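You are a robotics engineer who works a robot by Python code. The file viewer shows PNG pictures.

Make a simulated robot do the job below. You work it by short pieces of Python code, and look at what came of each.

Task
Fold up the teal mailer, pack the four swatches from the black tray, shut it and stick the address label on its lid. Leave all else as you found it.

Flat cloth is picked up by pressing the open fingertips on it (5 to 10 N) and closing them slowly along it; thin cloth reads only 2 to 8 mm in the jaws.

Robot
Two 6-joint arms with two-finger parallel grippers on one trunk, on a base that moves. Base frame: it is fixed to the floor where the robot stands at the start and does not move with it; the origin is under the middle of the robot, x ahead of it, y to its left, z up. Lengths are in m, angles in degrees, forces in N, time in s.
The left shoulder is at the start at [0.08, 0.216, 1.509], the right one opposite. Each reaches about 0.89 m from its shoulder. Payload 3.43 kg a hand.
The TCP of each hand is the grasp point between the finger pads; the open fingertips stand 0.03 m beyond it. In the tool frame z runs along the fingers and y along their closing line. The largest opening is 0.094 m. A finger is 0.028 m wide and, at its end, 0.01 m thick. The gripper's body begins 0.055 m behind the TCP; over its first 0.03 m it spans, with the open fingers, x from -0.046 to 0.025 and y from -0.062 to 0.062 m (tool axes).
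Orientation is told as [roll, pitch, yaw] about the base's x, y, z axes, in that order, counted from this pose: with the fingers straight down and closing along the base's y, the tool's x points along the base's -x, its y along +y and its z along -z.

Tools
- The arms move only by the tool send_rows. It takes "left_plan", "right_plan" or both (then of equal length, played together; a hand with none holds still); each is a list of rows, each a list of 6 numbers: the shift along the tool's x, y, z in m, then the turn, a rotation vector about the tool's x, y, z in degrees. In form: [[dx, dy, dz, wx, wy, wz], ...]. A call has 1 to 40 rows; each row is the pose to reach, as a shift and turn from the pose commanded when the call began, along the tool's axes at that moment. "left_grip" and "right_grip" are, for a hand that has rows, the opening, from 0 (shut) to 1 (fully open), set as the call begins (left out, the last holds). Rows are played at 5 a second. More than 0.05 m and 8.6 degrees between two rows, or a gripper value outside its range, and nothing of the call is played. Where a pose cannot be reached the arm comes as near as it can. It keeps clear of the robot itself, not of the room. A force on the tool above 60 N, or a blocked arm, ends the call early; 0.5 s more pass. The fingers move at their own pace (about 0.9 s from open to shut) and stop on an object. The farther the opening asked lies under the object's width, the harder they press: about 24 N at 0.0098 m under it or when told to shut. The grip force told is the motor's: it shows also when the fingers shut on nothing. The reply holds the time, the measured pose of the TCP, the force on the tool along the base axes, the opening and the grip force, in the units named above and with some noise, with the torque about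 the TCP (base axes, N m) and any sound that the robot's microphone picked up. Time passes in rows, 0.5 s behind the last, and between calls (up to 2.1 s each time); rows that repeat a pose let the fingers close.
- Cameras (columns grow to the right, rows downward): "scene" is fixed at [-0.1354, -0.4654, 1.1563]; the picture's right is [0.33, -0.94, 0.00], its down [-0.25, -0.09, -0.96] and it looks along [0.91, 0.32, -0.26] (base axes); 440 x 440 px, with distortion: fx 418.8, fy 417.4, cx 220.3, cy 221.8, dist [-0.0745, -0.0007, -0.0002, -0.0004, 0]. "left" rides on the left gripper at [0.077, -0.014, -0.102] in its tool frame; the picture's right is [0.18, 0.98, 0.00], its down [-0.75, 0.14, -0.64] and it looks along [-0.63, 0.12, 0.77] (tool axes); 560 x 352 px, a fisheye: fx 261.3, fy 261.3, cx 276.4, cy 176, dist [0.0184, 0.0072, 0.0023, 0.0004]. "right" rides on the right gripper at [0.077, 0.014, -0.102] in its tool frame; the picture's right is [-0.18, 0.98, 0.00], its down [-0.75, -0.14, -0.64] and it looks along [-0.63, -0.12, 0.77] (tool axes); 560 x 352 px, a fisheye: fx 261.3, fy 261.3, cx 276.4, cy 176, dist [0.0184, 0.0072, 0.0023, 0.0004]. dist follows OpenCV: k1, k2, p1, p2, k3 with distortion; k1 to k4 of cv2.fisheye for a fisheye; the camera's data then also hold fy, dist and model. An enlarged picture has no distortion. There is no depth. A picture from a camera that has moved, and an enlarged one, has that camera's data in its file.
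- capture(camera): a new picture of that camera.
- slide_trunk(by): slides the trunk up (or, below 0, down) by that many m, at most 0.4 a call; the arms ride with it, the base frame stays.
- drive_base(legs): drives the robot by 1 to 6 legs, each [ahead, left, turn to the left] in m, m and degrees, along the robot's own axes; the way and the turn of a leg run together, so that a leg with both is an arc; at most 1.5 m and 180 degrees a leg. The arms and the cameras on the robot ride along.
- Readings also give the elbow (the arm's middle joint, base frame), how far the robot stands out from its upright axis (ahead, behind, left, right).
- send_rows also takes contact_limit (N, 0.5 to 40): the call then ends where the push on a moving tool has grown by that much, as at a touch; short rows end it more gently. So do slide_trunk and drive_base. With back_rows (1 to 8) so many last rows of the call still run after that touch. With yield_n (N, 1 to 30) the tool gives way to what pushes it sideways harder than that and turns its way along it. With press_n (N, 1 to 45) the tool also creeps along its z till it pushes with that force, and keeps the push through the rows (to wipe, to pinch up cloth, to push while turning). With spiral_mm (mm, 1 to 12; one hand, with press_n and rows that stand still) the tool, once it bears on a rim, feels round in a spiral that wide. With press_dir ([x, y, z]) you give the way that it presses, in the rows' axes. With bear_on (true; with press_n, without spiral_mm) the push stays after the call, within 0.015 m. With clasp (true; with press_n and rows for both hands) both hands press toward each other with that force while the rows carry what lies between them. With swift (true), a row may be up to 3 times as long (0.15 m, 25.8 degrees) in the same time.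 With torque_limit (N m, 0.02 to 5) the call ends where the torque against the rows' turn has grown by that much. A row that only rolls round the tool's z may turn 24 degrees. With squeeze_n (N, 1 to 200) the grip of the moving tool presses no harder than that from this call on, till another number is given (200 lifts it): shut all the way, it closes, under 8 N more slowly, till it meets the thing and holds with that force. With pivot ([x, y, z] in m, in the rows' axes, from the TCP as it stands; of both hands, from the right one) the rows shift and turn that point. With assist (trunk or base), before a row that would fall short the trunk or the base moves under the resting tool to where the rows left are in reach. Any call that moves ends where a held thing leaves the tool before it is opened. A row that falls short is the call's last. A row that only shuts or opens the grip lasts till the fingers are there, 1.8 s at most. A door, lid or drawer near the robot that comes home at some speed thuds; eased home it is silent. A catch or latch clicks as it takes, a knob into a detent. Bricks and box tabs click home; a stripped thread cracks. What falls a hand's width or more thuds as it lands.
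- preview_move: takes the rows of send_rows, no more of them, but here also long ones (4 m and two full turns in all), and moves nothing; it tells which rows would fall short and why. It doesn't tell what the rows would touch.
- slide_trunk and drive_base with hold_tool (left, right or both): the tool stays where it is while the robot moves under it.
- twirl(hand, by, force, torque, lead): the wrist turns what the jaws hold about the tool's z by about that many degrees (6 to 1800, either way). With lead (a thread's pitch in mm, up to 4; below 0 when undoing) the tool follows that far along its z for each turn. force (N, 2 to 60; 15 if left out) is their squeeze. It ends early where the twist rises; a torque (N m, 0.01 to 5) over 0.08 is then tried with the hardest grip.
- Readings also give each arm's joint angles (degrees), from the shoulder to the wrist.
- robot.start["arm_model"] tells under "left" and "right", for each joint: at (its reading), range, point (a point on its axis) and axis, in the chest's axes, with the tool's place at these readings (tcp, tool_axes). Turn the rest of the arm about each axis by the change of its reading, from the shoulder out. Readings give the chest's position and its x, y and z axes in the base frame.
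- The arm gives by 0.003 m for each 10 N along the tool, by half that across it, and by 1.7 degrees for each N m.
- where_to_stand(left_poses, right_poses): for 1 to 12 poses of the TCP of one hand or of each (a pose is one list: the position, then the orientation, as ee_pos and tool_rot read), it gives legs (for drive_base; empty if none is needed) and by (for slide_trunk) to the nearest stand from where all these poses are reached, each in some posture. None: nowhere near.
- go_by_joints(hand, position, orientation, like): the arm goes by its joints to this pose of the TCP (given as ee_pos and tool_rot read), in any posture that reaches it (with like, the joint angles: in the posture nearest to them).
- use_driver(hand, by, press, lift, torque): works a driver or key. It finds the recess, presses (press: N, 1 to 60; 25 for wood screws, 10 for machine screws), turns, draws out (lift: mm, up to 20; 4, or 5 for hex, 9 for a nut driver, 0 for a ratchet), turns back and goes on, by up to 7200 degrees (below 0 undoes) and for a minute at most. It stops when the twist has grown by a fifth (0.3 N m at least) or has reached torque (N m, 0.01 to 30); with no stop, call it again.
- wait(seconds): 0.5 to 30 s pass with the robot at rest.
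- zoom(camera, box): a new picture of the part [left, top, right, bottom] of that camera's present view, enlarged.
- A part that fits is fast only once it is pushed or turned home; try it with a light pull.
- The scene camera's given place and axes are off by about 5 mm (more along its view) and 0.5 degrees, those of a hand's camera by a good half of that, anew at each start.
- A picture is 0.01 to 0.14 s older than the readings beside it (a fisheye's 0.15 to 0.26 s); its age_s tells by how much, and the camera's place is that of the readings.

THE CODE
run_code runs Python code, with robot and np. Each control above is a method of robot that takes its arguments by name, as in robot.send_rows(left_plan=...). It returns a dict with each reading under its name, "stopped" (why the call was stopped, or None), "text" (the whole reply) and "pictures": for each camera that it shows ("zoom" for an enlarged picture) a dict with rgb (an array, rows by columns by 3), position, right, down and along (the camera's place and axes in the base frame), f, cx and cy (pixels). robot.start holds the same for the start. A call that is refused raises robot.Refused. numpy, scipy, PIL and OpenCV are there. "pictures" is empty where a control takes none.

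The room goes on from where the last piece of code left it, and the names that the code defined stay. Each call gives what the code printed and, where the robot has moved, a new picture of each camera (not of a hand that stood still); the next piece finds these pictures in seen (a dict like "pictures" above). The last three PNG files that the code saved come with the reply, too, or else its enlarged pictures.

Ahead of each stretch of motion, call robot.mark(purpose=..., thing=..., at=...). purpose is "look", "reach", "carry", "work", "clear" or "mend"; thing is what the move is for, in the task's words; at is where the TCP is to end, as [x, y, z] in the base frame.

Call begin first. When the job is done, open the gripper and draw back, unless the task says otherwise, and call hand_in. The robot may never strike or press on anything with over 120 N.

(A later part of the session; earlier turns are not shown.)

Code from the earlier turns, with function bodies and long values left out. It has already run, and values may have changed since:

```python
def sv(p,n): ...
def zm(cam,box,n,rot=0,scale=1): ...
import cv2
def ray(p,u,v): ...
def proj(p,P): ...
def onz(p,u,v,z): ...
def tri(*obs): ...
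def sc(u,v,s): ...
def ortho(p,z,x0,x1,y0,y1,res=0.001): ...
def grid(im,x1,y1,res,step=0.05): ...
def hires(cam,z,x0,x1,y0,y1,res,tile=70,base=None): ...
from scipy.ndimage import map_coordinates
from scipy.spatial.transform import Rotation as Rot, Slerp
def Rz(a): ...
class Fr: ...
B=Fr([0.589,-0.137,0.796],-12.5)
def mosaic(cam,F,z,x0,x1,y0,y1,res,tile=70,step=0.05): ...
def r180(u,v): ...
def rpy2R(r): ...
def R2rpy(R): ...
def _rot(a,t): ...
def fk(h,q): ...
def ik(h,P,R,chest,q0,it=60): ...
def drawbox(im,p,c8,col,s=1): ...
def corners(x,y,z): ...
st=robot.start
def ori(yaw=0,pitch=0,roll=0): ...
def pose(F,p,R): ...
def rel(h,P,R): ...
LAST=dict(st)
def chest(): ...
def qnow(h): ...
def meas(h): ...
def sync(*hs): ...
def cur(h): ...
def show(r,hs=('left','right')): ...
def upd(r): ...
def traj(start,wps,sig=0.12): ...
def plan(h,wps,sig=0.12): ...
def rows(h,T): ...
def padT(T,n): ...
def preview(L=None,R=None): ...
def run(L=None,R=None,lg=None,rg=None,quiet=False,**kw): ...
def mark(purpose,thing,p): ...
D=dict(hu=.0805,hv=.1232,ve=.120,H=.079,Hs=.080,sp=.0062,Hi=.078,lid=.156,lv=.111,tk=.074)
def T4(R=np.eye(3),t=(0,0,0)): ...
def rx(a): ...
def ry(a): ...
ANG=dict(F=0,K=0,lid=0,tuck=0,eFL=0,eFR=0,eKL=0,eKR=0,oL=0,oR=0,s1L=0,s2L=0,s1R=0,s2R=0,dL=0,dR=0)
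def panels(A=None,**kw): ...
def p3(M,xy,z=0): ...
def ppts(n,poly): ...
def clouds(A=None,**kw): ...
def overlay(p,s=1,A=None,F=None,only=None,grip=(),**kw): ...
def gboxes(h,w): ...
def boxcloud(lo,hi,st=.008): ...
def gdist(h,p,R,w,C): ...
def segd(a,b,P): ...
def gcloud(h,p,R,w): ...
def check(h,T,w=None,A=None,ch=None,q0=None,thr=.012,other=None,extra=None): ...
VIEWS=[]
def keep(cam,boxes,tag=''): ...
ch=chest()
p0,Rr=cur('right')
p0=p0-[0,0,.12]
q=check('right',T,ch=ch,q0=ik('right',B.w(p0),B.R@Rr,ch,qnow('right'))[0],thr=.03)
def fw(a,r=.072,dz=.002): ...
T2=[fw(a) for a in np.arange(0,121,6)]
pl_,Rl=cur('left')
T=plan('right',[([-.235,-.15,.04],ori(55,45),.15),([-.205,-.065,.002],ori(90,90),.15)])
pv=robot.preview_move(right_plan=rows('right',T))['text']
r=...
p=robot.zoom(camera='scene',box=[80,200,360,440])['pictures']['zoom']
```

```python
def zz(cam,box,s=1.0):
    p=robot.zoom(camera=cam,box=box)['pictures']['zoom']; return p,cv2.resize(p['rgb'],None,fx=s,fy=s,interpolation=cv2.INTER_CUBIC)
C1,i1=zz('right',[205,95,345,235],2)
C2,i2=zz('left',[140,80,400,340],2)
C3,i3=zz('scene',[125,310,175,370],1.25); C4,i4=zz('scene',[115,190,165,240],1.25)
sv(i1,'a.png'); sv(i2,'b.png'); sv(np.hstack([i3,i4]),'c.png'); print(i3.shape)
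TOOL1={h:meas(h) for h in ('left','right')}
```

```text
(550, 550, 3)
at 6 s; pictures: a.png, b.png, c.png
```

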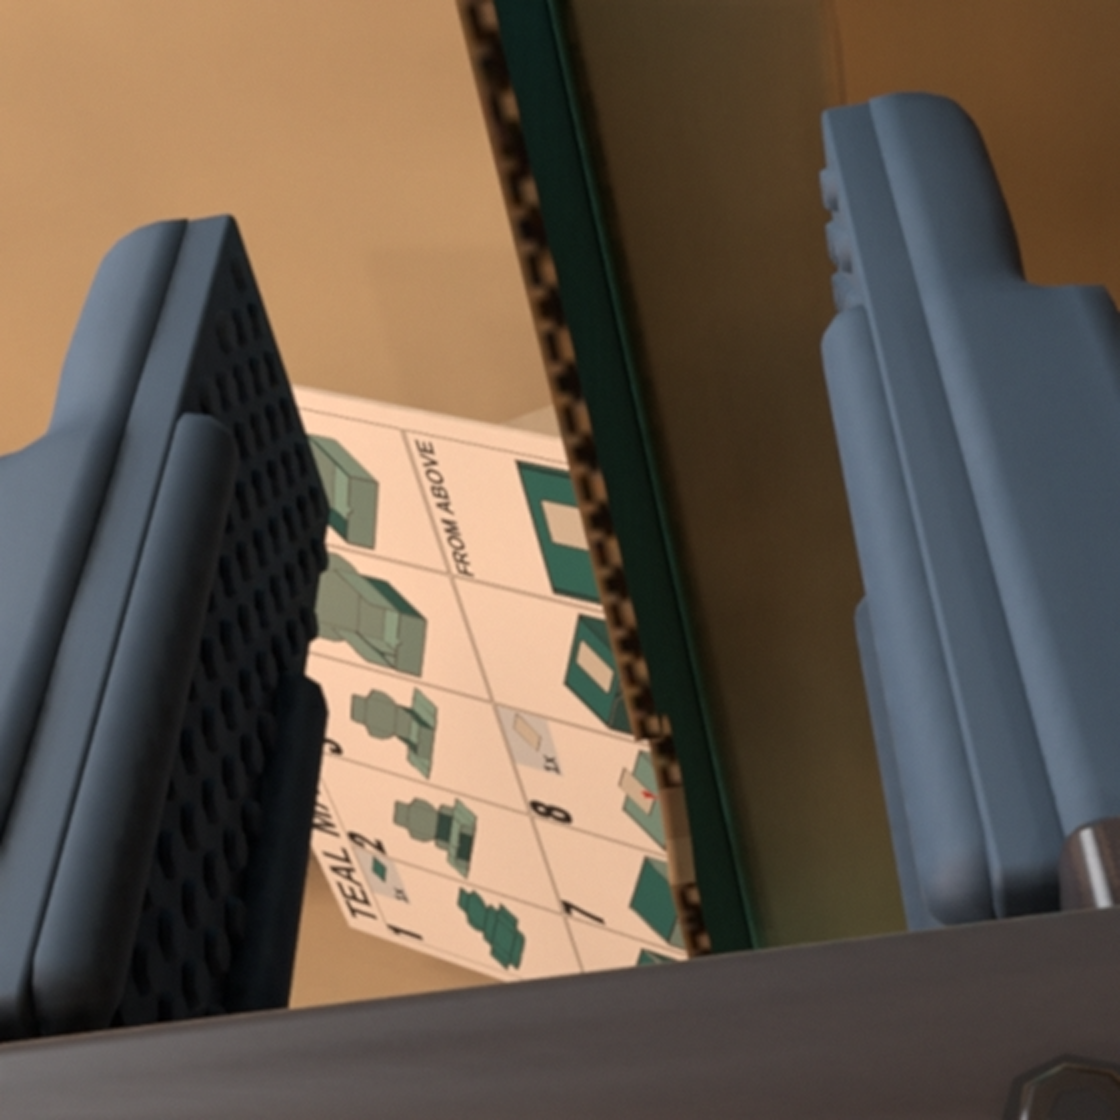

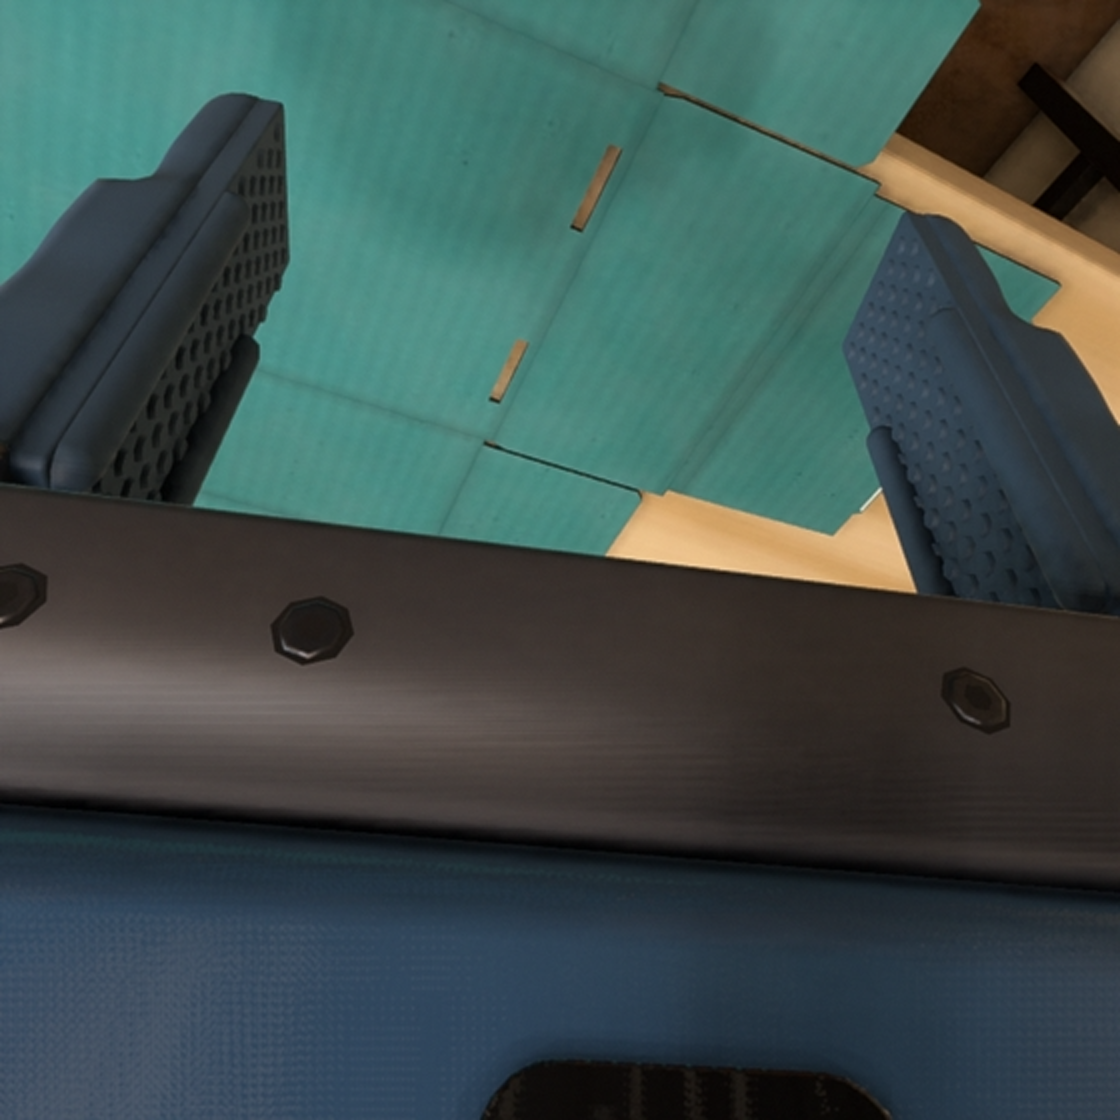

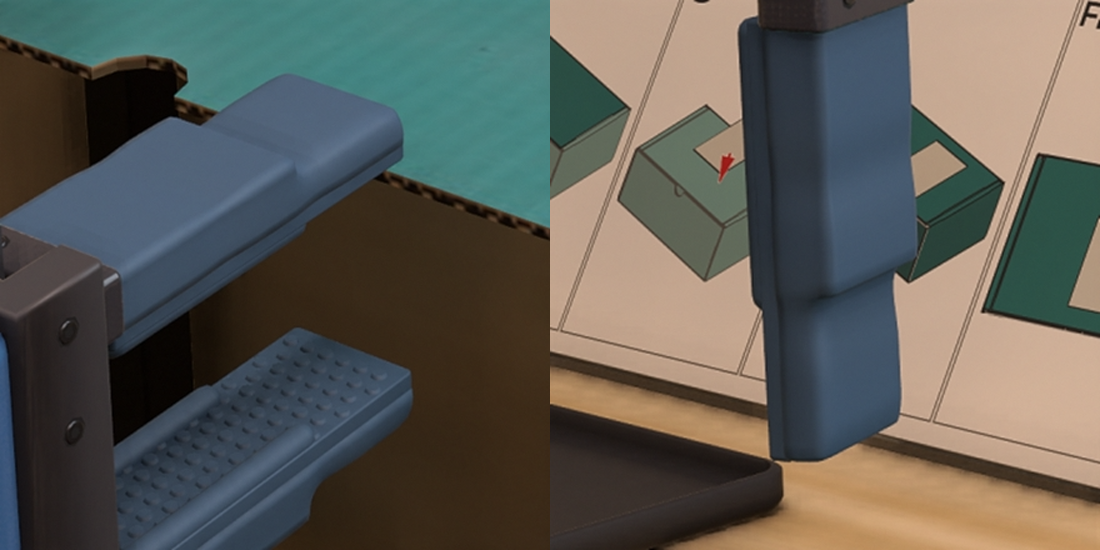

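```python
from scipy.optimize import least_squares
CAL={c:np.zeros(6) for c in ('scene','left','right')}
def fix(p,cam,c=None):
    c=CAL[cam] if c is None else c
    A=np.stack([p['right'],p['down'],p['along']],1); U,_,Vt=np.linalg.svd(A); A=U@Vt
    A2=A@Rot.from_rotvec(c[3:]).as_matrix(); q=dict(p); q['position']=p['position']+A@c[:3]; q['right'],q['down'],q['along']=A2.T; return q
def tealness(rgb):
    f=rgb.astype(np.float32); return (f[...,1]-f[...,0])/(f.sum(-1)+30), (f[...,2]-f[...,1])/(f.sum(-1)+30), (f[...,0]-f[...,2])/(f.sum(-1)+30)
def outl(d):
    "straight outline segments of the flat blank: a,b,outward normal"
    S=[];W=d['hv']+d['Hs']+d['sp']+d['Hi'];Ff=d['hu']+d['H'];E=d['ve']+d['ear'];Lk=d['hu']+d['H']
    for g in (1,-1):
        S+= [((-.02,g*W),(.02,g*W),(0,g)),((-.072,g*W),(-.063,g*W),(0,g)),((.072,g*W),(.063,g*W),(0,g)),
             ((-d['iw'],g*(W-.005)),(-d['iw2'],g*(W-.07)),(-1,0)),((d['iw'],g*(W-.005)),(d['iw2'],g*(W-.07)),(1,0)),
             ((-Ff,g*.02),(-Ff,g*.11),(-1,0)),((-.095,g*E),(-.135,g*E),(0,g)),((.095,g*E),(.135,g*E),(0,g)),
             ((Lk+.075,g*(d['lv']+d['du'])),(Lk+.115,g*(d['lv']+d['du'])),(0,g)),((Lk+d['lid']+d['tk'],0),(Lk+d['lid']+d['tk'],g*.075),(1,0))]
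    return S
D.update(ear=.076,iw=.0747,iw2=.0772,du=.0705)
def opts(d,F,n=5):
    P=[];N=[]
    for a,b,nn in outl(d):
        for t in np.linspace(0,1,n): P.append(np.r_[np.array(a)*(1-t)+np.array(b)*t,.003]);N.append(np.r_[nn,0])
    return F.w(np.array(P)),np.array(N,float)@F.R.T
def detect(v,d,F,rng):
    p=fix(v['p'],v['cam']);P,N=opts(d,F);te,bl,wd=tealness(p['rgb']);H,W=te.shape;out=[]
    for i in range(len(P)):
        s=np.linspace(-rng,rng,81);uv=proj(p,P[i]+s[:,None]*N[i])
        if uv.min()<3 or uv.max()>W-4: continue
        t,b_,w_=[map_coordinates(m,[uv[:,1],uv[:,0]],order=1) for m in (te,bl,wd)]
        if t[:8].min()<.1 or b_[:8].max()>.035 or w_[-8:].min()<.1: continue
        g=map_coordinates(p['rgb'][...,1].astype(float)-p['rgb'][...,0],[uv[:,1],uv[:,0]],order=1)
        facing=(p['position']-P[i])@N[i]>0
        th=g[:8].mean()*.5 if facing else (g[:8].mean()+g[-8:].mean())/2
        k=np.argmax(g<th)
        if k<6: continue
        f=(g[k-1]-th)/(g[k-1]-g[k]); out.append((i,uv[k-1]*(1-f)+uv[k]*f))
    return out
FP=[]
def fp(p,cam,tool,w,sx,sy,u,v,s): FP.append((p,cam,tool,w,sx,sy,np.array(sc(u,v,s))))
for sx,sy,u,v in [(1,-1,233,214),(-1,-1,329,497),(1,1,822,110)]: fp(C1,'right',TOOL1['right'],.0419,sx,sy,u,v,2)
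for sx,sy,u,v in [(1,-1,282,101),(-1,-1,290,262),(1,1,906,211),(-1,1,843,346)]: fp(C2,'left',TOOL1['left'],.0941,sx,sy,u,v,2)
for sx,sy,u,v in [(1,1,410,370),(-1,1,297,327),(1,-1,403,160)]: fp(C3,'scene',TOOL1['right'],.0419,sx,sy,u,v,1.25)
fp(C4,'scene',TOOL1['left'],.0941,1,-1,219,460,1.25)
t0=(np.array(st['right_ee_pos']),rpy2R(st['right_tool_rot'])); pv0=[v for v in VIEWS if v['tag']=='flat0'][-1]['p']
for sx,sy,u,v in [(1,1,83,293),(-1,1,113,275),(1,-1,335,328)]: fp(pv0,'scene',t0,.0941,sx,sy,u,v,1)
FREE=['H','Hi','ear','iw','iw2','du','tk']; D0=dict(D)
def unpack(x):
    F=Fr(x[:3],x[3]); d={k:v*x[4] for k,v in D0.items()}
    for j,k in enumerate(FREE): d[k]+=x[25+j]
    return F,d,{'scene':x[5:11],'left':x[11:17],'right':x[17:23]},x[23],x[24]
x=np.r_[.589,-.137,.8,-12.5,.99,np.zeros(18),.014,.03,np.zeros(len(FREE))]
for rng in (.014,.008,.006):
    F,d,cal,_,_=unpack(x); CAL.update(cal); obs=[(v,detect(v,d,F,rng)) for v in VIEWS]
    def res(x):
        F,d,cal,a,zt=unpack(x);P,N=opts(d,F);r=[]
        for v,ob in obs:
            if not ob: continue
            p=fix(v['p'],v['cam'],cal[v['cam']]);I=[i for i,_ in ob];uv=np.array([u for _,u in ob])
            a0=proj(p,P[I]);t=proj(p,P[I]+np.cross(N[I],[0,0,1])*.005)-a0;t/=np.linalg.norm(t,axis=1)[:,None]
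            r+=list(((uv-a0)[:,0]*t[:,1]-(uv-a0)[:,1]*t[:,0])/p['f']/.004)
        for p,cam,(Pt,Rt),w,sx,sy,uv in FP:
            q=fix(p,cam,cal[cam]);r+=list((proj(q,Pt+Rt@[sx*a,sy*w/2,zt])[0]-uv)/p['f']/(.0015 if cam=='scene' else .002))
        q=fix(C1,'right',cal['right'])
        for u,v,z in [(457,0,.003),(690,958,.003),(494,0,0),(710,955,0)]:
            o,dd=ray(q,*sc(u,v,2));o=F.l(o);dd=dd@F.R;r.append(((o+dd*(-d['hu']-d['H']-o[0])/dd[0])[2]-z)/.0006)
        for c,s in (('scene',1),('left',.55),('right',.55)): r+=list(cal[c]/(np.array([.004,.004,.008,.007,.007,.007])*s))
        r+=[(a-.014)/.001,(zt-.03)/.001]+list(x[25:]/.003)
        return np.array(r)
    s=least_squares(res,x,loss='soft_l1',x_scale=.001);x=s.x;print(sum(len(o) for _,o in obs),np.sqrt(np.mean(s.fun**2)))
F,d,cal,a,zt=unpack(x);print(F.o,F.yaw,x[4],a,zt,{k:round(v,4) for k,v in d.items()})
for c in cal: print(c,(cal[c][:3]*1000).round(1),np.degrees(cal[c][3:]).round(2))
print(s.fun[-70:].round(1))
```

```text
366 0.41733339867940317
484 0.37244921882329607
499 0.36798757962570633
[ 0.58975131 -0.13227919  0.80019887] -12.69274652152011 0.9708731140396649 0.013369603341653215 0.02955200944583377 {'hu': np.float64(0.0782), 'hv': np.float64(0.1196), 've': np.float64(0.1165), 'H': np.float64(0.0768), 'Hs': np.float64(0.0777), 'sp': np.float64(0.006), 'Hi': np.float64(0.0754), 'lid': np.float64(0.1515), 'lv': np.float64(0.1078), 'tk': np.float64(0.0718), 'ear': np.float64(0.0739), 'iw': np.float64(0.0725), 'iw2': np.float64(0.075), 'du': np.float64(0.0687)}
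scene [-3.7 -3.4  5.3] [ 0.11 -0.25 -0.05]
left [ 0.3 -1.5  8.9] [-0.13  0.07 -0.14]
right [-0.4  1.7  4.1] [-0.09  0.39 -0.11]
[ 0.   0.   0.1  0.1  0.1  0.   0.   0.   0.   0.   0.  -0.1 -0.7  0.
  3.4 -0.7  0.3  1.4  0.2 -0.  -1.1 -0.4 -0.1 -0.   0.1 -0.6 -0.6 -0.5
 -0.6 -1.  -0.1 -0.2  0.3  3.   0.4 -0.1 -3.5 -0.7  0.1  1.1 -2.3  1.5
 -1.1 -0.9 -0.9  0.7  0.3 -0.6 -0.1  0.2 -0.7  2.  -0.6  0.3 -0.6 -0.2
  0.8  0.9 -0.4  1.7 -0.5 -0.6 -0.4  0.  -0.1  0.  -0.   0.   0.1  0. ]
at 6 s; pictures: none, as the robot has not moved
```

```python
CAL.update({c:v.copy() for c,v in cal.items()}); D.update({k:float(v) for k,v in d.items()}); Bold=B; B=Fr(F.o,F.yaw); SK=float(x[4])
def panels(A=None,**kw):
    A=dict(ANG if A is None else A);A.update(kw);d=D;out={}
    def add(n,M,poly,s=1): out[n]=(M,np.array(poly,float)*s)
    M0=T4(t=(0,0,.0015)); add('base',M0,[(-d['hu'],-d['hv']),(d['hu'],-d['hv']),(d['hu'],d['hv']),(-d['hu'],d['hv'])])
    for nm,s in (('F',-1),('K',1)):
        M=M0@T4(ry(-s*A[nm]),(s*d['hu'],0,0)); add(nm,M,[(0,-d['ve']),(s*d['H'],-d['ve']),(s*d['H'],d['ve']),(0,d['ve'])])
        for sd,g in (('L',1),('R',-1)):
            E=M@T4(rx(g*A['e'+nm+sd]),(0,g*d['ve'],0))
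            add('e'+nm+sd,E,[(s*.003,0),(s*.003,g*.072),(s*.007,g*.076),(s*.061,g*.076),(s*.073,g*.051),(s*.077,0)],SK)
        if nm=='K':
            Ld=M@T4(ry(-A['lid']),(d['H'],0,0)); add('lid',Ld,[(0,-d['lv']),(d['lid'],-d['lv']),(d['lid'],d['lv']),(0,d['lv'])])
            Tk=Ld@T4(ry(-A['tuck']),(d['lid'],0,0)); t=d['tk'];k=d['lv']-.005
            add('tuck',Tk,[(0,-k),(t-.02,-k),(t-.006,-k+.006),(t,-k+.02),(t,k-.02),(t-.006,k-.006),(t-.02,k),(0,k)])
            for sd,g in (('L',1),('R',-1)):
                E=Ld@T4(rx(g*A['d'+sd]),(0,g*d['lv'],0))
                add('d'+sd,E,[(.002,0),(.005,g*.015),(.016,g*.033),(.036,g*.05),(.069,g*.0705),(.125,g*.0705),(.151,0)],SK)
    for sd,g in (('L',1),('R',-1)):
        k=d['hu']+.0015;M=M0@T4(rx(g*A['o'+sd]),(0,g*d['hv'],0)); add('o'+sd,M,[(-k,0),(k,0),(k,g*d['Hs']),(-k,g*d['Hs'])]);k=d['iw2']
        M=M@T4(rx(g*A['s1'+sd]),(0,g*d['Hs'],0)); add('s'+sd,M,[(-k,0),(k,0),(k,g*d['sp']),(-k,g*d['sp'])])
        M=M@T4(rx(g*A['s2'+sd]),(0,g*d['sp'],0)); H=d['Hi'];k2=d['iw']
        add('i'+sd,M,[(-k,0),(k,0),(k2,g*H),(.057,g*H),(.054,g*(H+.003)),(.028,g*(H+.003)),(.025,g*H),(-.025,g*H),(-.028,g*(H+.003)),(-.054,g*(H+.003)),(-.057,g*H),(-k2,g*H)])
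    return out
def view(cam,box,n,s=2,ov=True,rot=0,**kw):
    p=fix(robot.zoom(camera=cam,box=box)['pictures']['zoom'],cam)
    im=overlay(p,s,**kw) if ov else cv2.resize(p['rgb'],None,fx=s,fy=s,interpolation=cv2.INTER_CUBIC)
    if n: sv(im,n)
    return p
view('right',[180,0,400,220],'a.png',only=['F','eFR','eFL'],grip=['right'])
view('left',[0,0,400,260],'b.png')
view('scene',[80,200,360,440],'c.png',2.5,grip=['right','left']);
print(cur('right')[0],B.l(meas('right')[0]))
```

```text
[-0.20447585 -0.07045978 -0.00219887] [-0.2039916  -0.0689268  -0.00089887]
at 6 s; pictures: a.png, b.png, c.png
```

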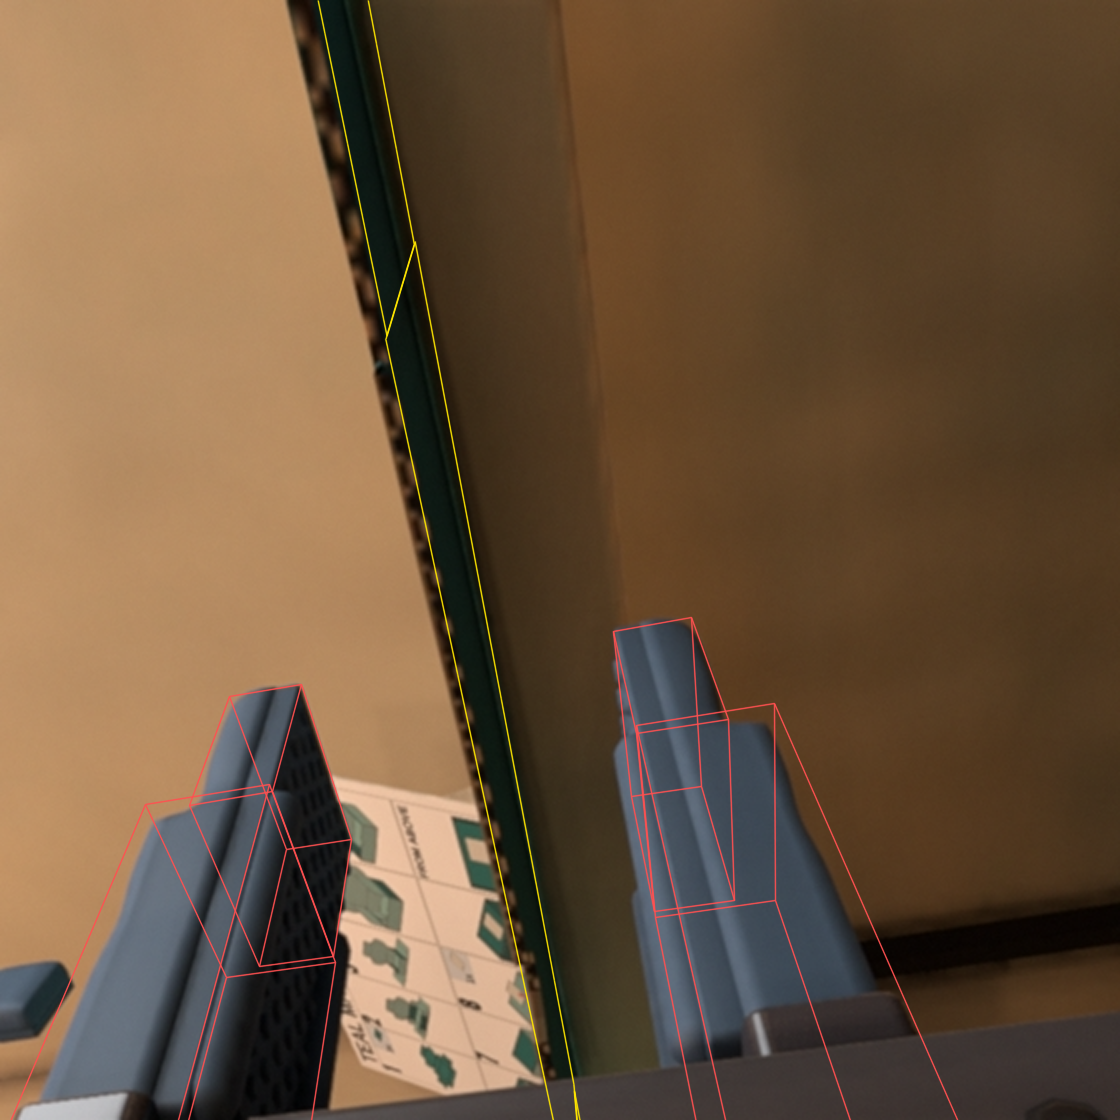

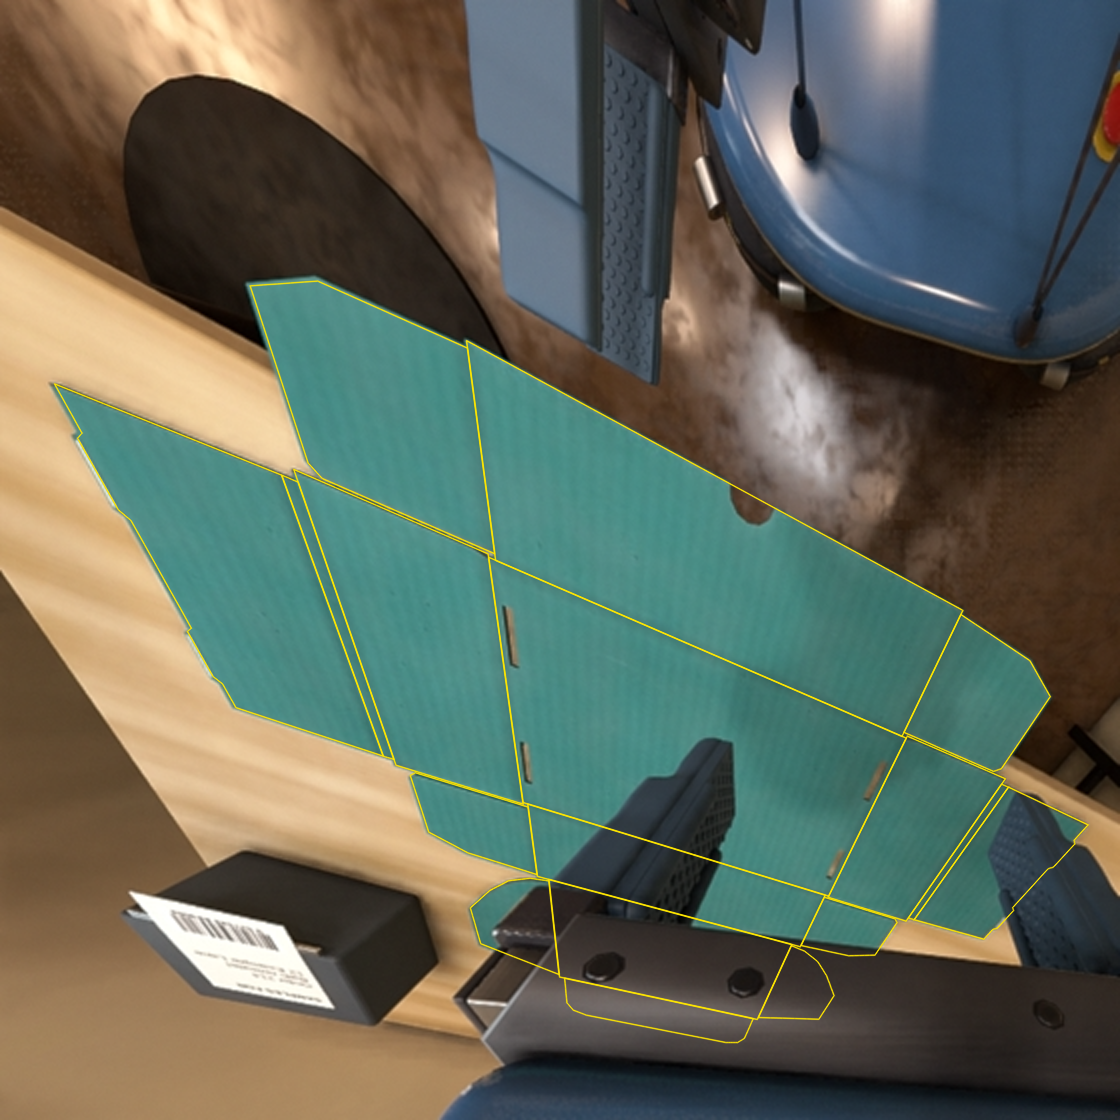

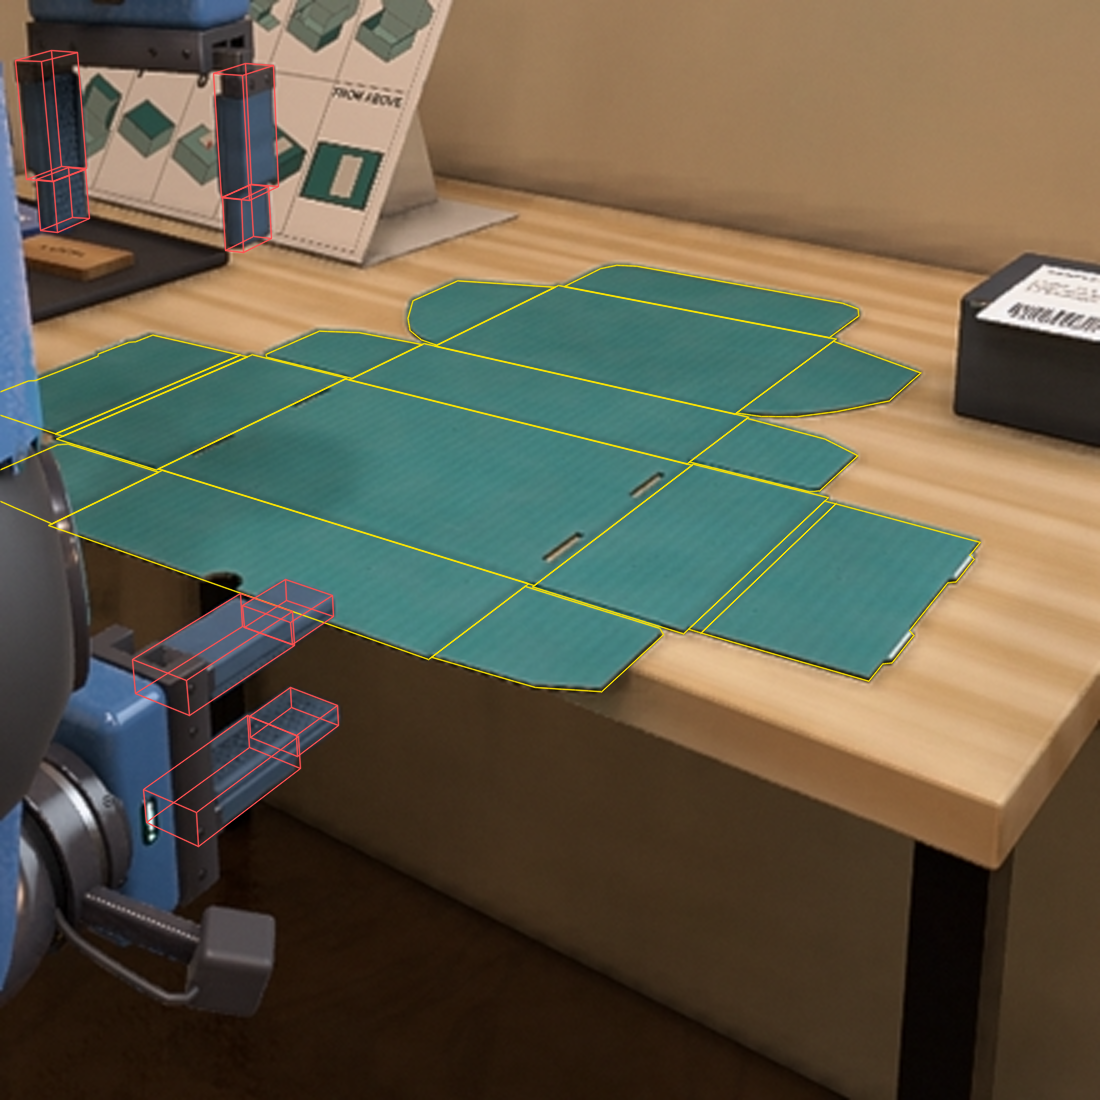

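```python
sync('right')
def fw(a,r=.072,dz=.0022): 
    a_=np.radians(a); return np.array([-D['hu']-r*np.cos(a_),-.068,.0015+dz+r*np.sin(a_)]),ori(90,90-a)
mark('reach','front wall of the teal mailer',fw(0)[0])
r=run(R=plan('right',[(*fw(0),.08)]),rg=0.25)
r=run(R=[cur('right')],rg=0.0)
```

```text
t 7.2 stopped: None
  right p [-0.1491 -0.0693  0.0022] err [ 1.1 -1.3 -1.5] [0.1 0.4 0.3] F [-0.3   0.86 -0.6 ] M [ 0.022 -0.005 -0.02 ] w 0.0236 0.1
  >> right joints allow a turn about the tool's z of: [120.0, -220.0]
t 8.0 stopped: None
  right p [-0.1488 -0.0695  0.0035] err [ 1.3 -1.5 -0.2] [0.1 0.4 0.3] F [0.03 0.31 0.9 ] M [-0.014  0.017  0.   ] w 0.0071 24.2
  >> right joints allow a turn about the tool's z of: [120.0, -220.0]
at 8 s; pictures: scene, right
```

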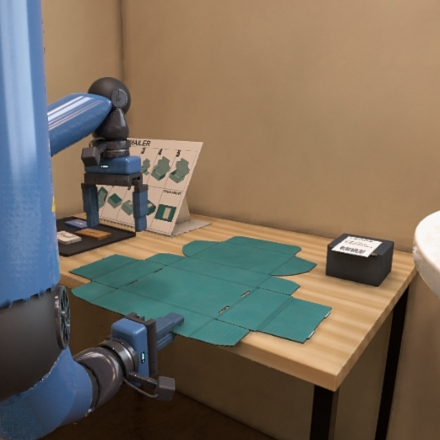

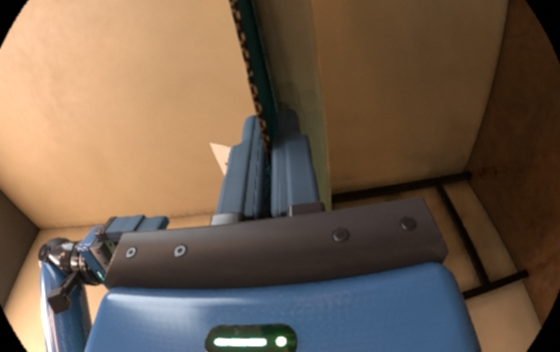

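```python
view('right',[210,80,330,220],'a.png',ov=False,s=1.5)
T=plan('right',[(*fw(a),.06,30) for a in np.arange(5,91,5)],sig=.1)
preview(R=T)
mark('work','front wall of the teal mailer',fw(90)[0])
r=run(R=T+[T[-1]])
view('scene',[80,200,360,440],'b.png',2.5,F=None,A=dict(ANG,F=90));
```

```text
preview 17 every row is in reach
t 11.9 stopped: None
  right p [-0.0776 -0.0689  0.0737] err [ 0.5 -0.9 -2. ] [ 0.3 -0.3  0.2] F [ 0.3  -0.86  0.8 ] M [ 0.177 -0.196  0.   ] w 0.0073 23.8
  >> right joints allow a turn about the tool's z of: [240.0, -100.0]
at 12 s; pictures: scene, right, a.png, b.png
```

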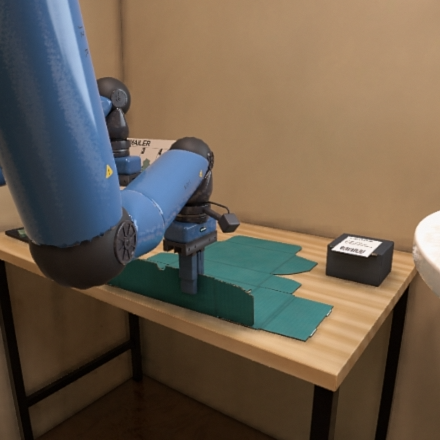

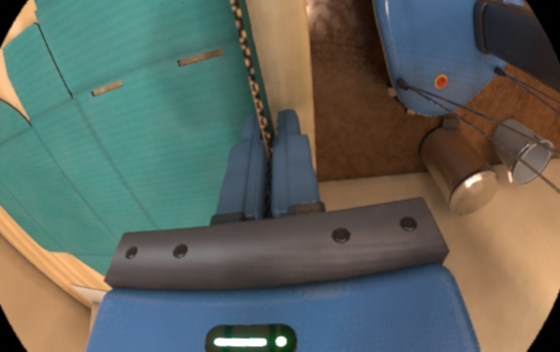

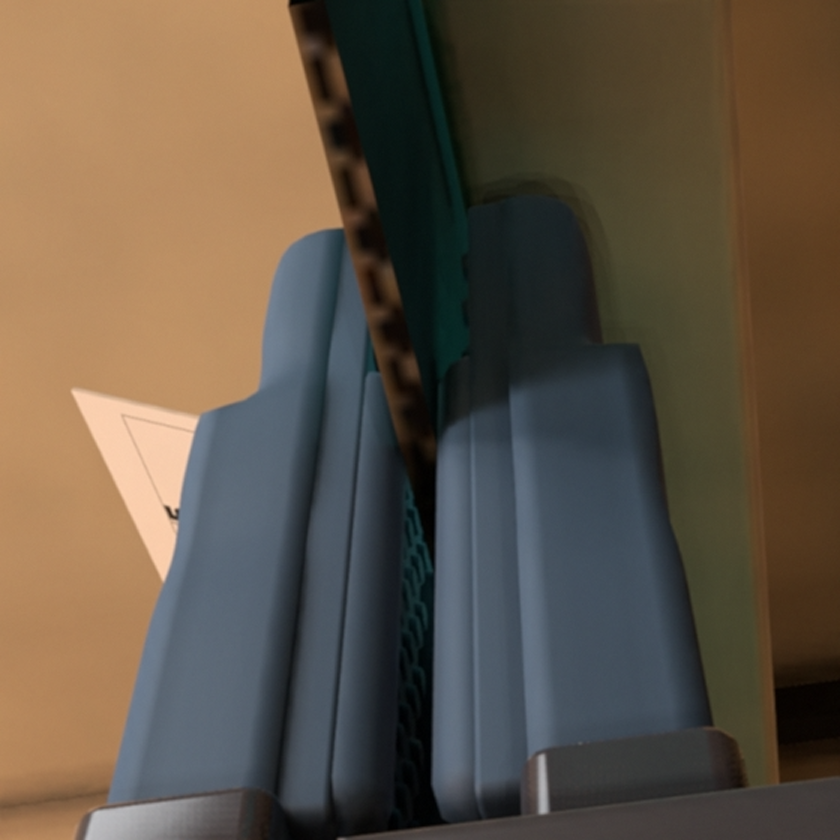

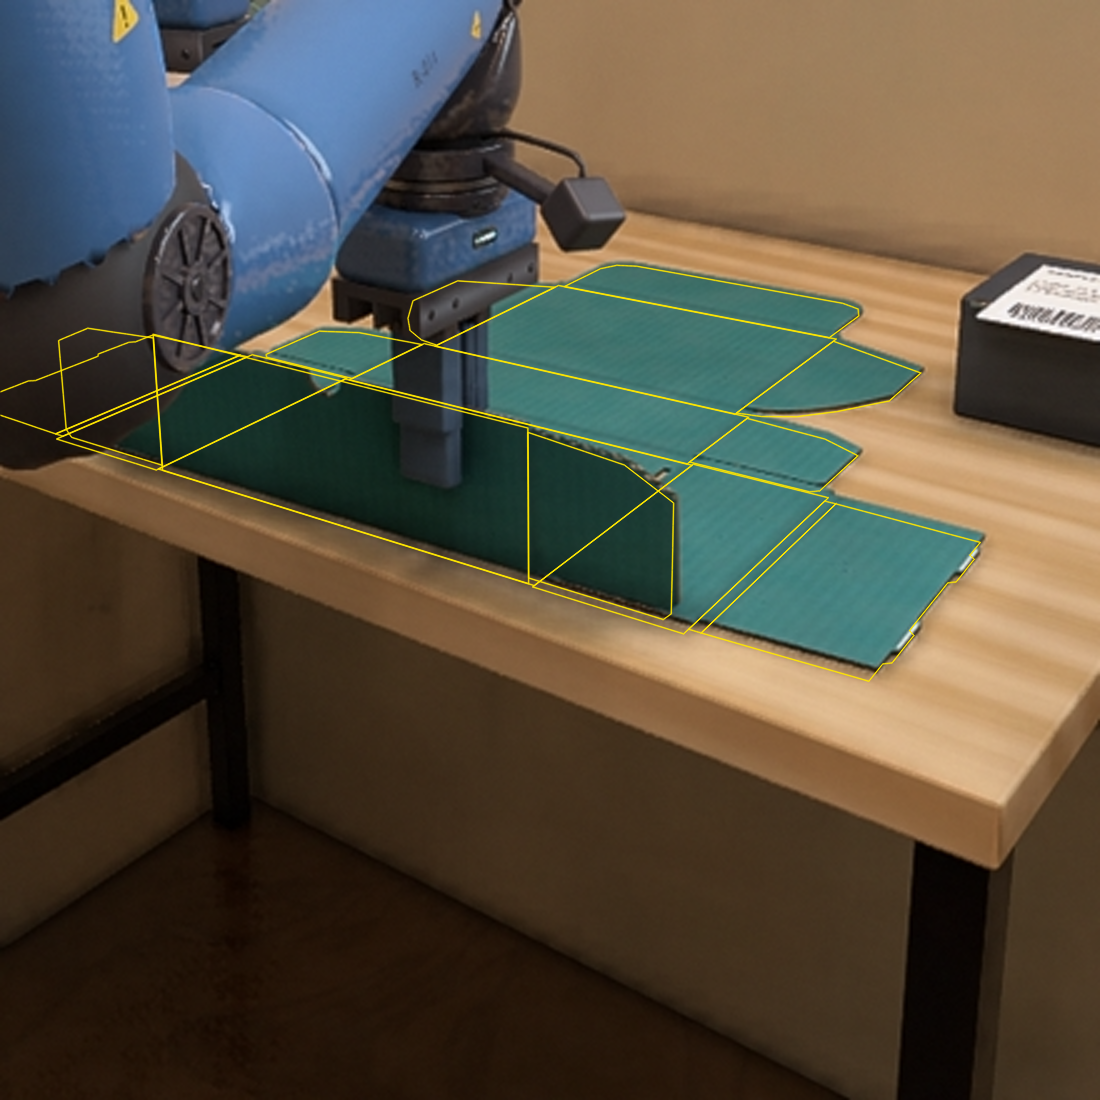

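```python
mark('work','front wall of the teal mailer',fw(120)[0])
T=plan('right',[(*fw(a),.06,30) for a in np.arange(95,121,5)],sig=.1); preview(R=T)
r=run(R=T+[T[-1]])
view('right',[60,0,360,240],'a.png',ov=False,s=1.5)
mark('work','front wall of the teal mailer',fw(95)[0])
T=plan('right',[(*fw(a),.06,30) for a in np.arange(115,94,-5)],sig=.1)
r=run(R=T+[T[-1]]*2)
view('scene',[80,200,360,440],'b.png',2.5,F=None,A=dict(ANG,F=95));
```

```text
preview 7 every row is in reach
t 13.6 stopped: None
  right p [-0.0402 -0.0696  0.066 ] err [ 1.9 -1.6 -0.1] [0.3 0.1 0.1] F [2.47 1.79 6.1 ] M [ 0.021 -0.139 -0.01 ] w 0.0069 24.1
  >> right joints allow a turn about the tool's z of: [240.0, -90.0]
t 15.3 stopped: None
  right p [-0.0712 -0.0706  0.0736] err [ 0.7 -2.6 -1.8] [ 0.2  0.2 -0. ] F [0.62 0.45 1.1 ] M [-0.02  -0.046  0.   ] w 0.0068 24.1
  >> right joints allow a turn about the tool's z of: [240.0, -90.0]
at 15 s; pictures: scene, right, a.png, b.png
```

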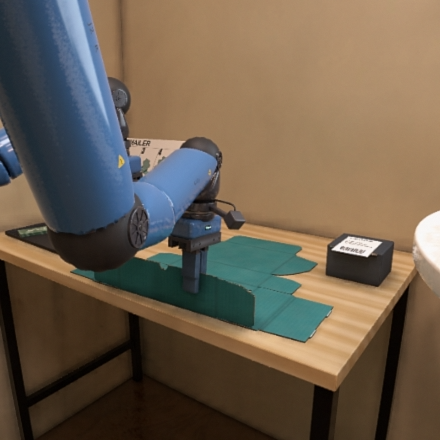

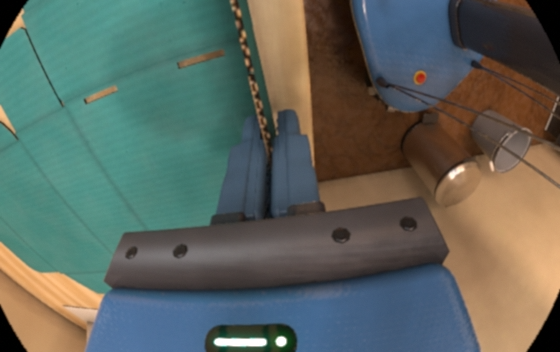

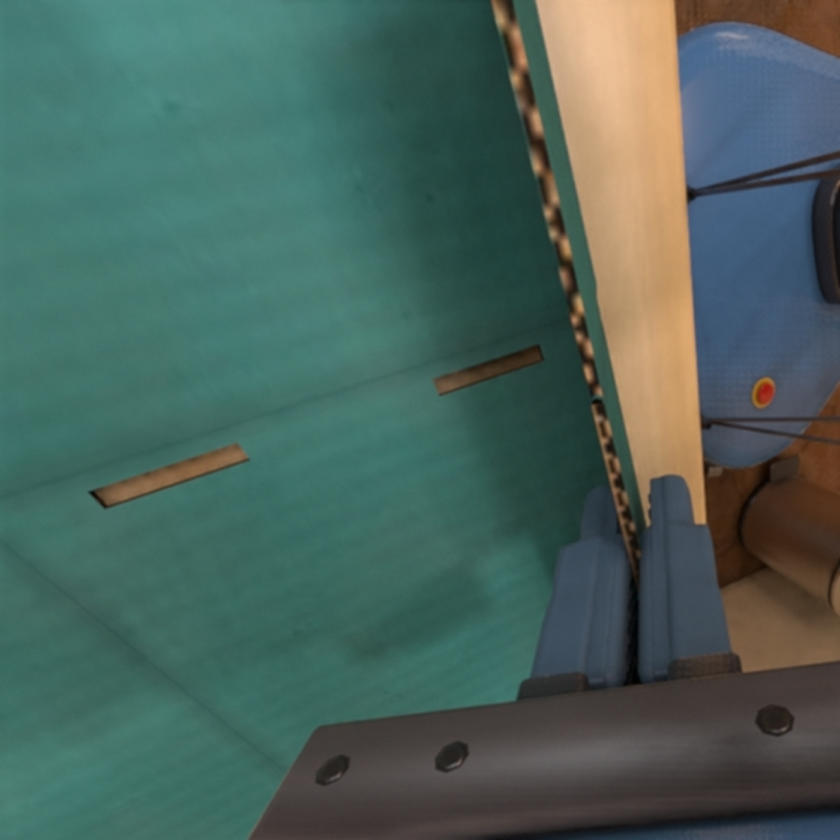

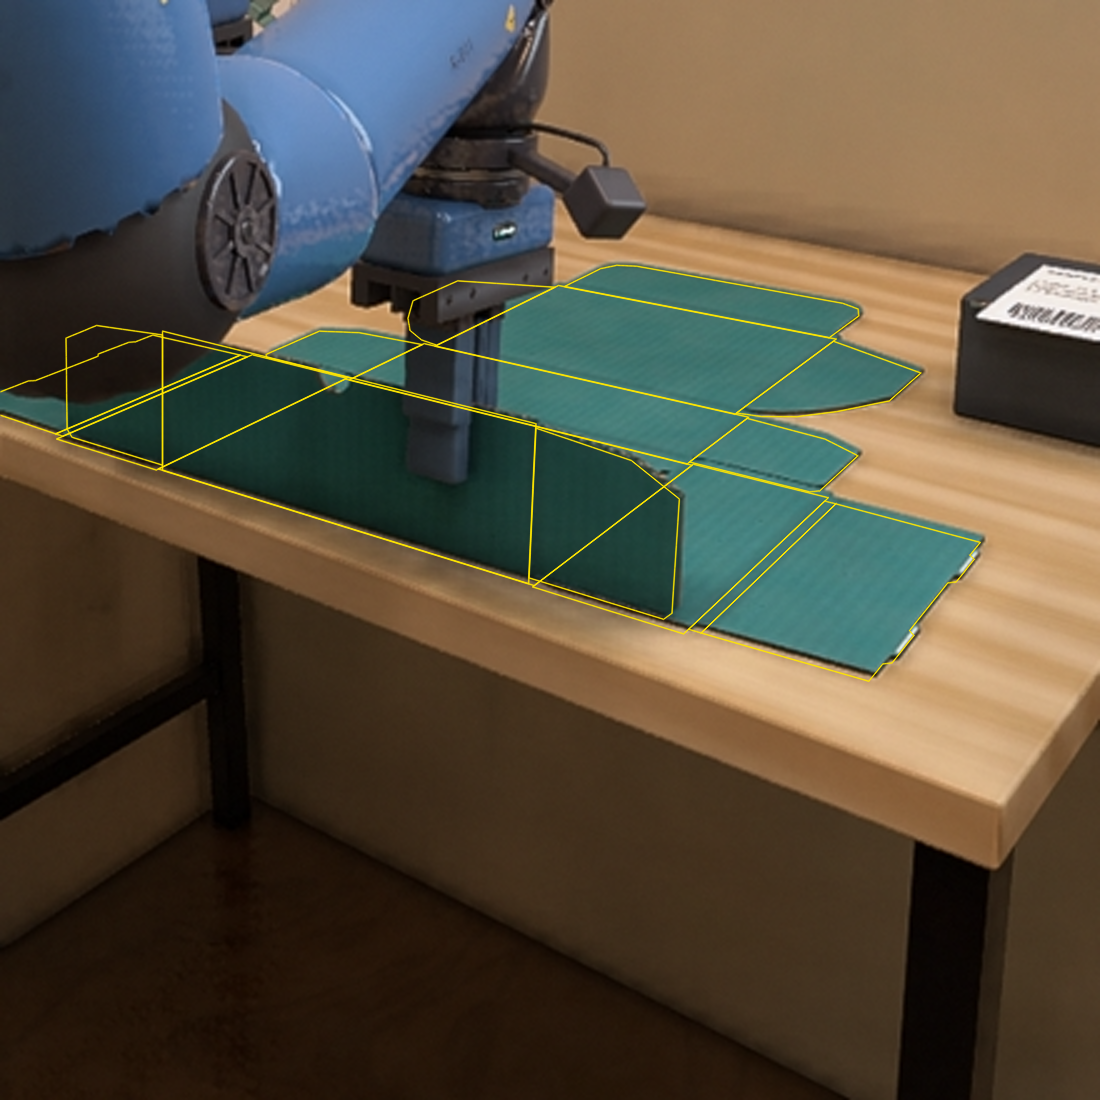

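```python
PA=view('right',[350,0,560,210],'a.png',ov=False,s=1.5)
PB=view('left',[150,0,420,200],'b.png',ov=False,s=1.5)
```

```text
at 15 s; pictures: a.png, b.png
```

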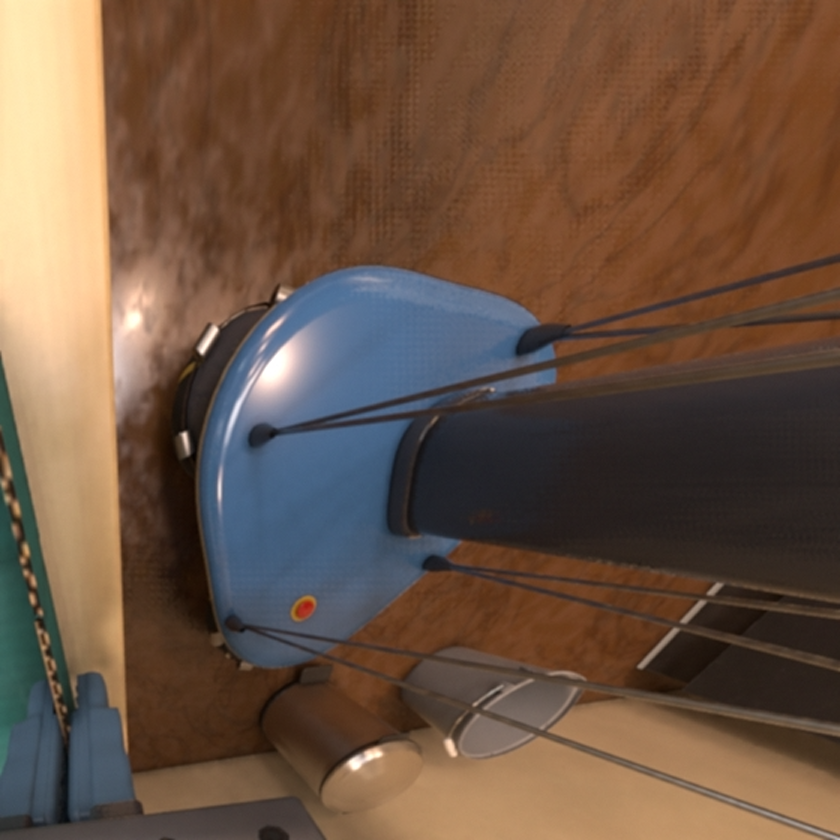

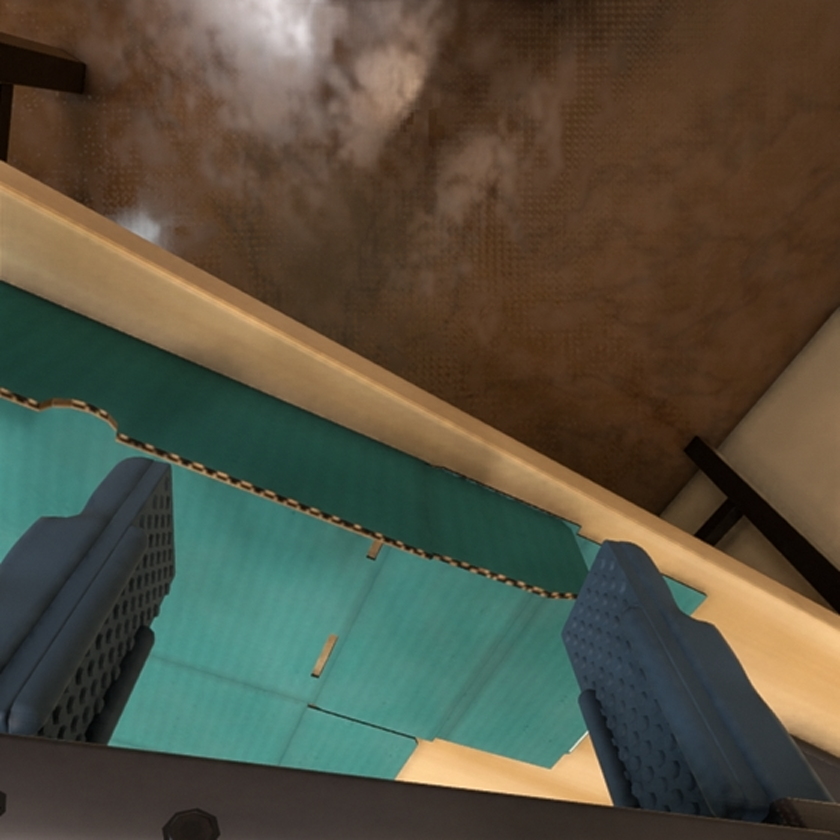

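```python
for z in (.1,.2,.25):
    print(z,[onz(PA,*sc(u,v,1.5),z)[:2].round(2).tolist() for u,v in [(198,480),(215,610),(250,665),(215,390),(280,295),(370,266),(520,300),(258,435),(232,623)]])
print('wheel',[onz(PA,*sc(u,v,1.5),.1)[:2].round(2).tolist() for u,v in [(176,440),(175,390),(203,330),(280,287),(215,640)]])
print('leg',B.l(onz(PB,*sc(83,93,1.5),0)),B.l(onz(PB,*sc(85,65,1.5),0)),onz(PB,*sc(83,93,1.5),0))
```

```text
0.1 [[0.19, -0.12], [0.2, 0.15], [0.13, 0.33], [0.14, -0.23], [0.02, -0.3], [-0.11, -0.28], [-0.36, -0.14], [0.07, -0.14], [0.16, 0.2]]
0.2 [[0.22, -0.14], [0.23, 0.1], [0.17, 0.27], [0.18, -0.24], [0.08, -0.3], [-0.04, -0.27], [-0.27, -0.15], [0.12, -0.16], [0.2, 0.14]]
0.25 [[0.24, -0.14], [0.24, 0.08], [0.19, 0.23], [0.2, -0.24], [0.1, -0.29], [-0.01, -0.27], [-0.22, -0.16], [0.14, -0.16], [0.22, 0.12]]
wheel [[0.22, -0.2], [0.2, -0.26], [0.15, -0.31], [0.02, -0.31], [0.21, 0.22]]
leg [-0.05591102 -0.31167637 -0.80019887] [-0.08347298 -0.31217831 -0.80019887] [ 0.46672424 -0.42405401  0.        ]
at 15 s; pictures: none, as the robot has not moved
```

```python
mark('clear','front wall of the teal mailer',[-.076,-.069,.10])
r=run(R=plan('right',[([-.076,-.069,.10],ori(90,0),.03)]),rg=0.64)
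PA=view('right',[130,0,370,240],'a.png',s=2,A=dict(ANG,F=90))
PB=view('left',[60,0,420,220],'b.png',s=2,A=dict(ANG,F=90))
view('scene',[80,200,360,440],'c.png',2.5,A=dict(ANG,F=90));
```

```text
t 16.9 stopped: None
  right p [-0.0743 -0.0702  0.0994] err [ 1.7 -1.2 -0.6] [0.5 0.2 0.1] F [-0.03  0.61  0.1 ] M [-0.012  0.008  0.03 ] w 0.0606 0.0
  >> right joints allow a turn about the tool's z of: [240.0, -90.0]
at 17 s; pictures: scene, right, a.png, b.png, c.png
```

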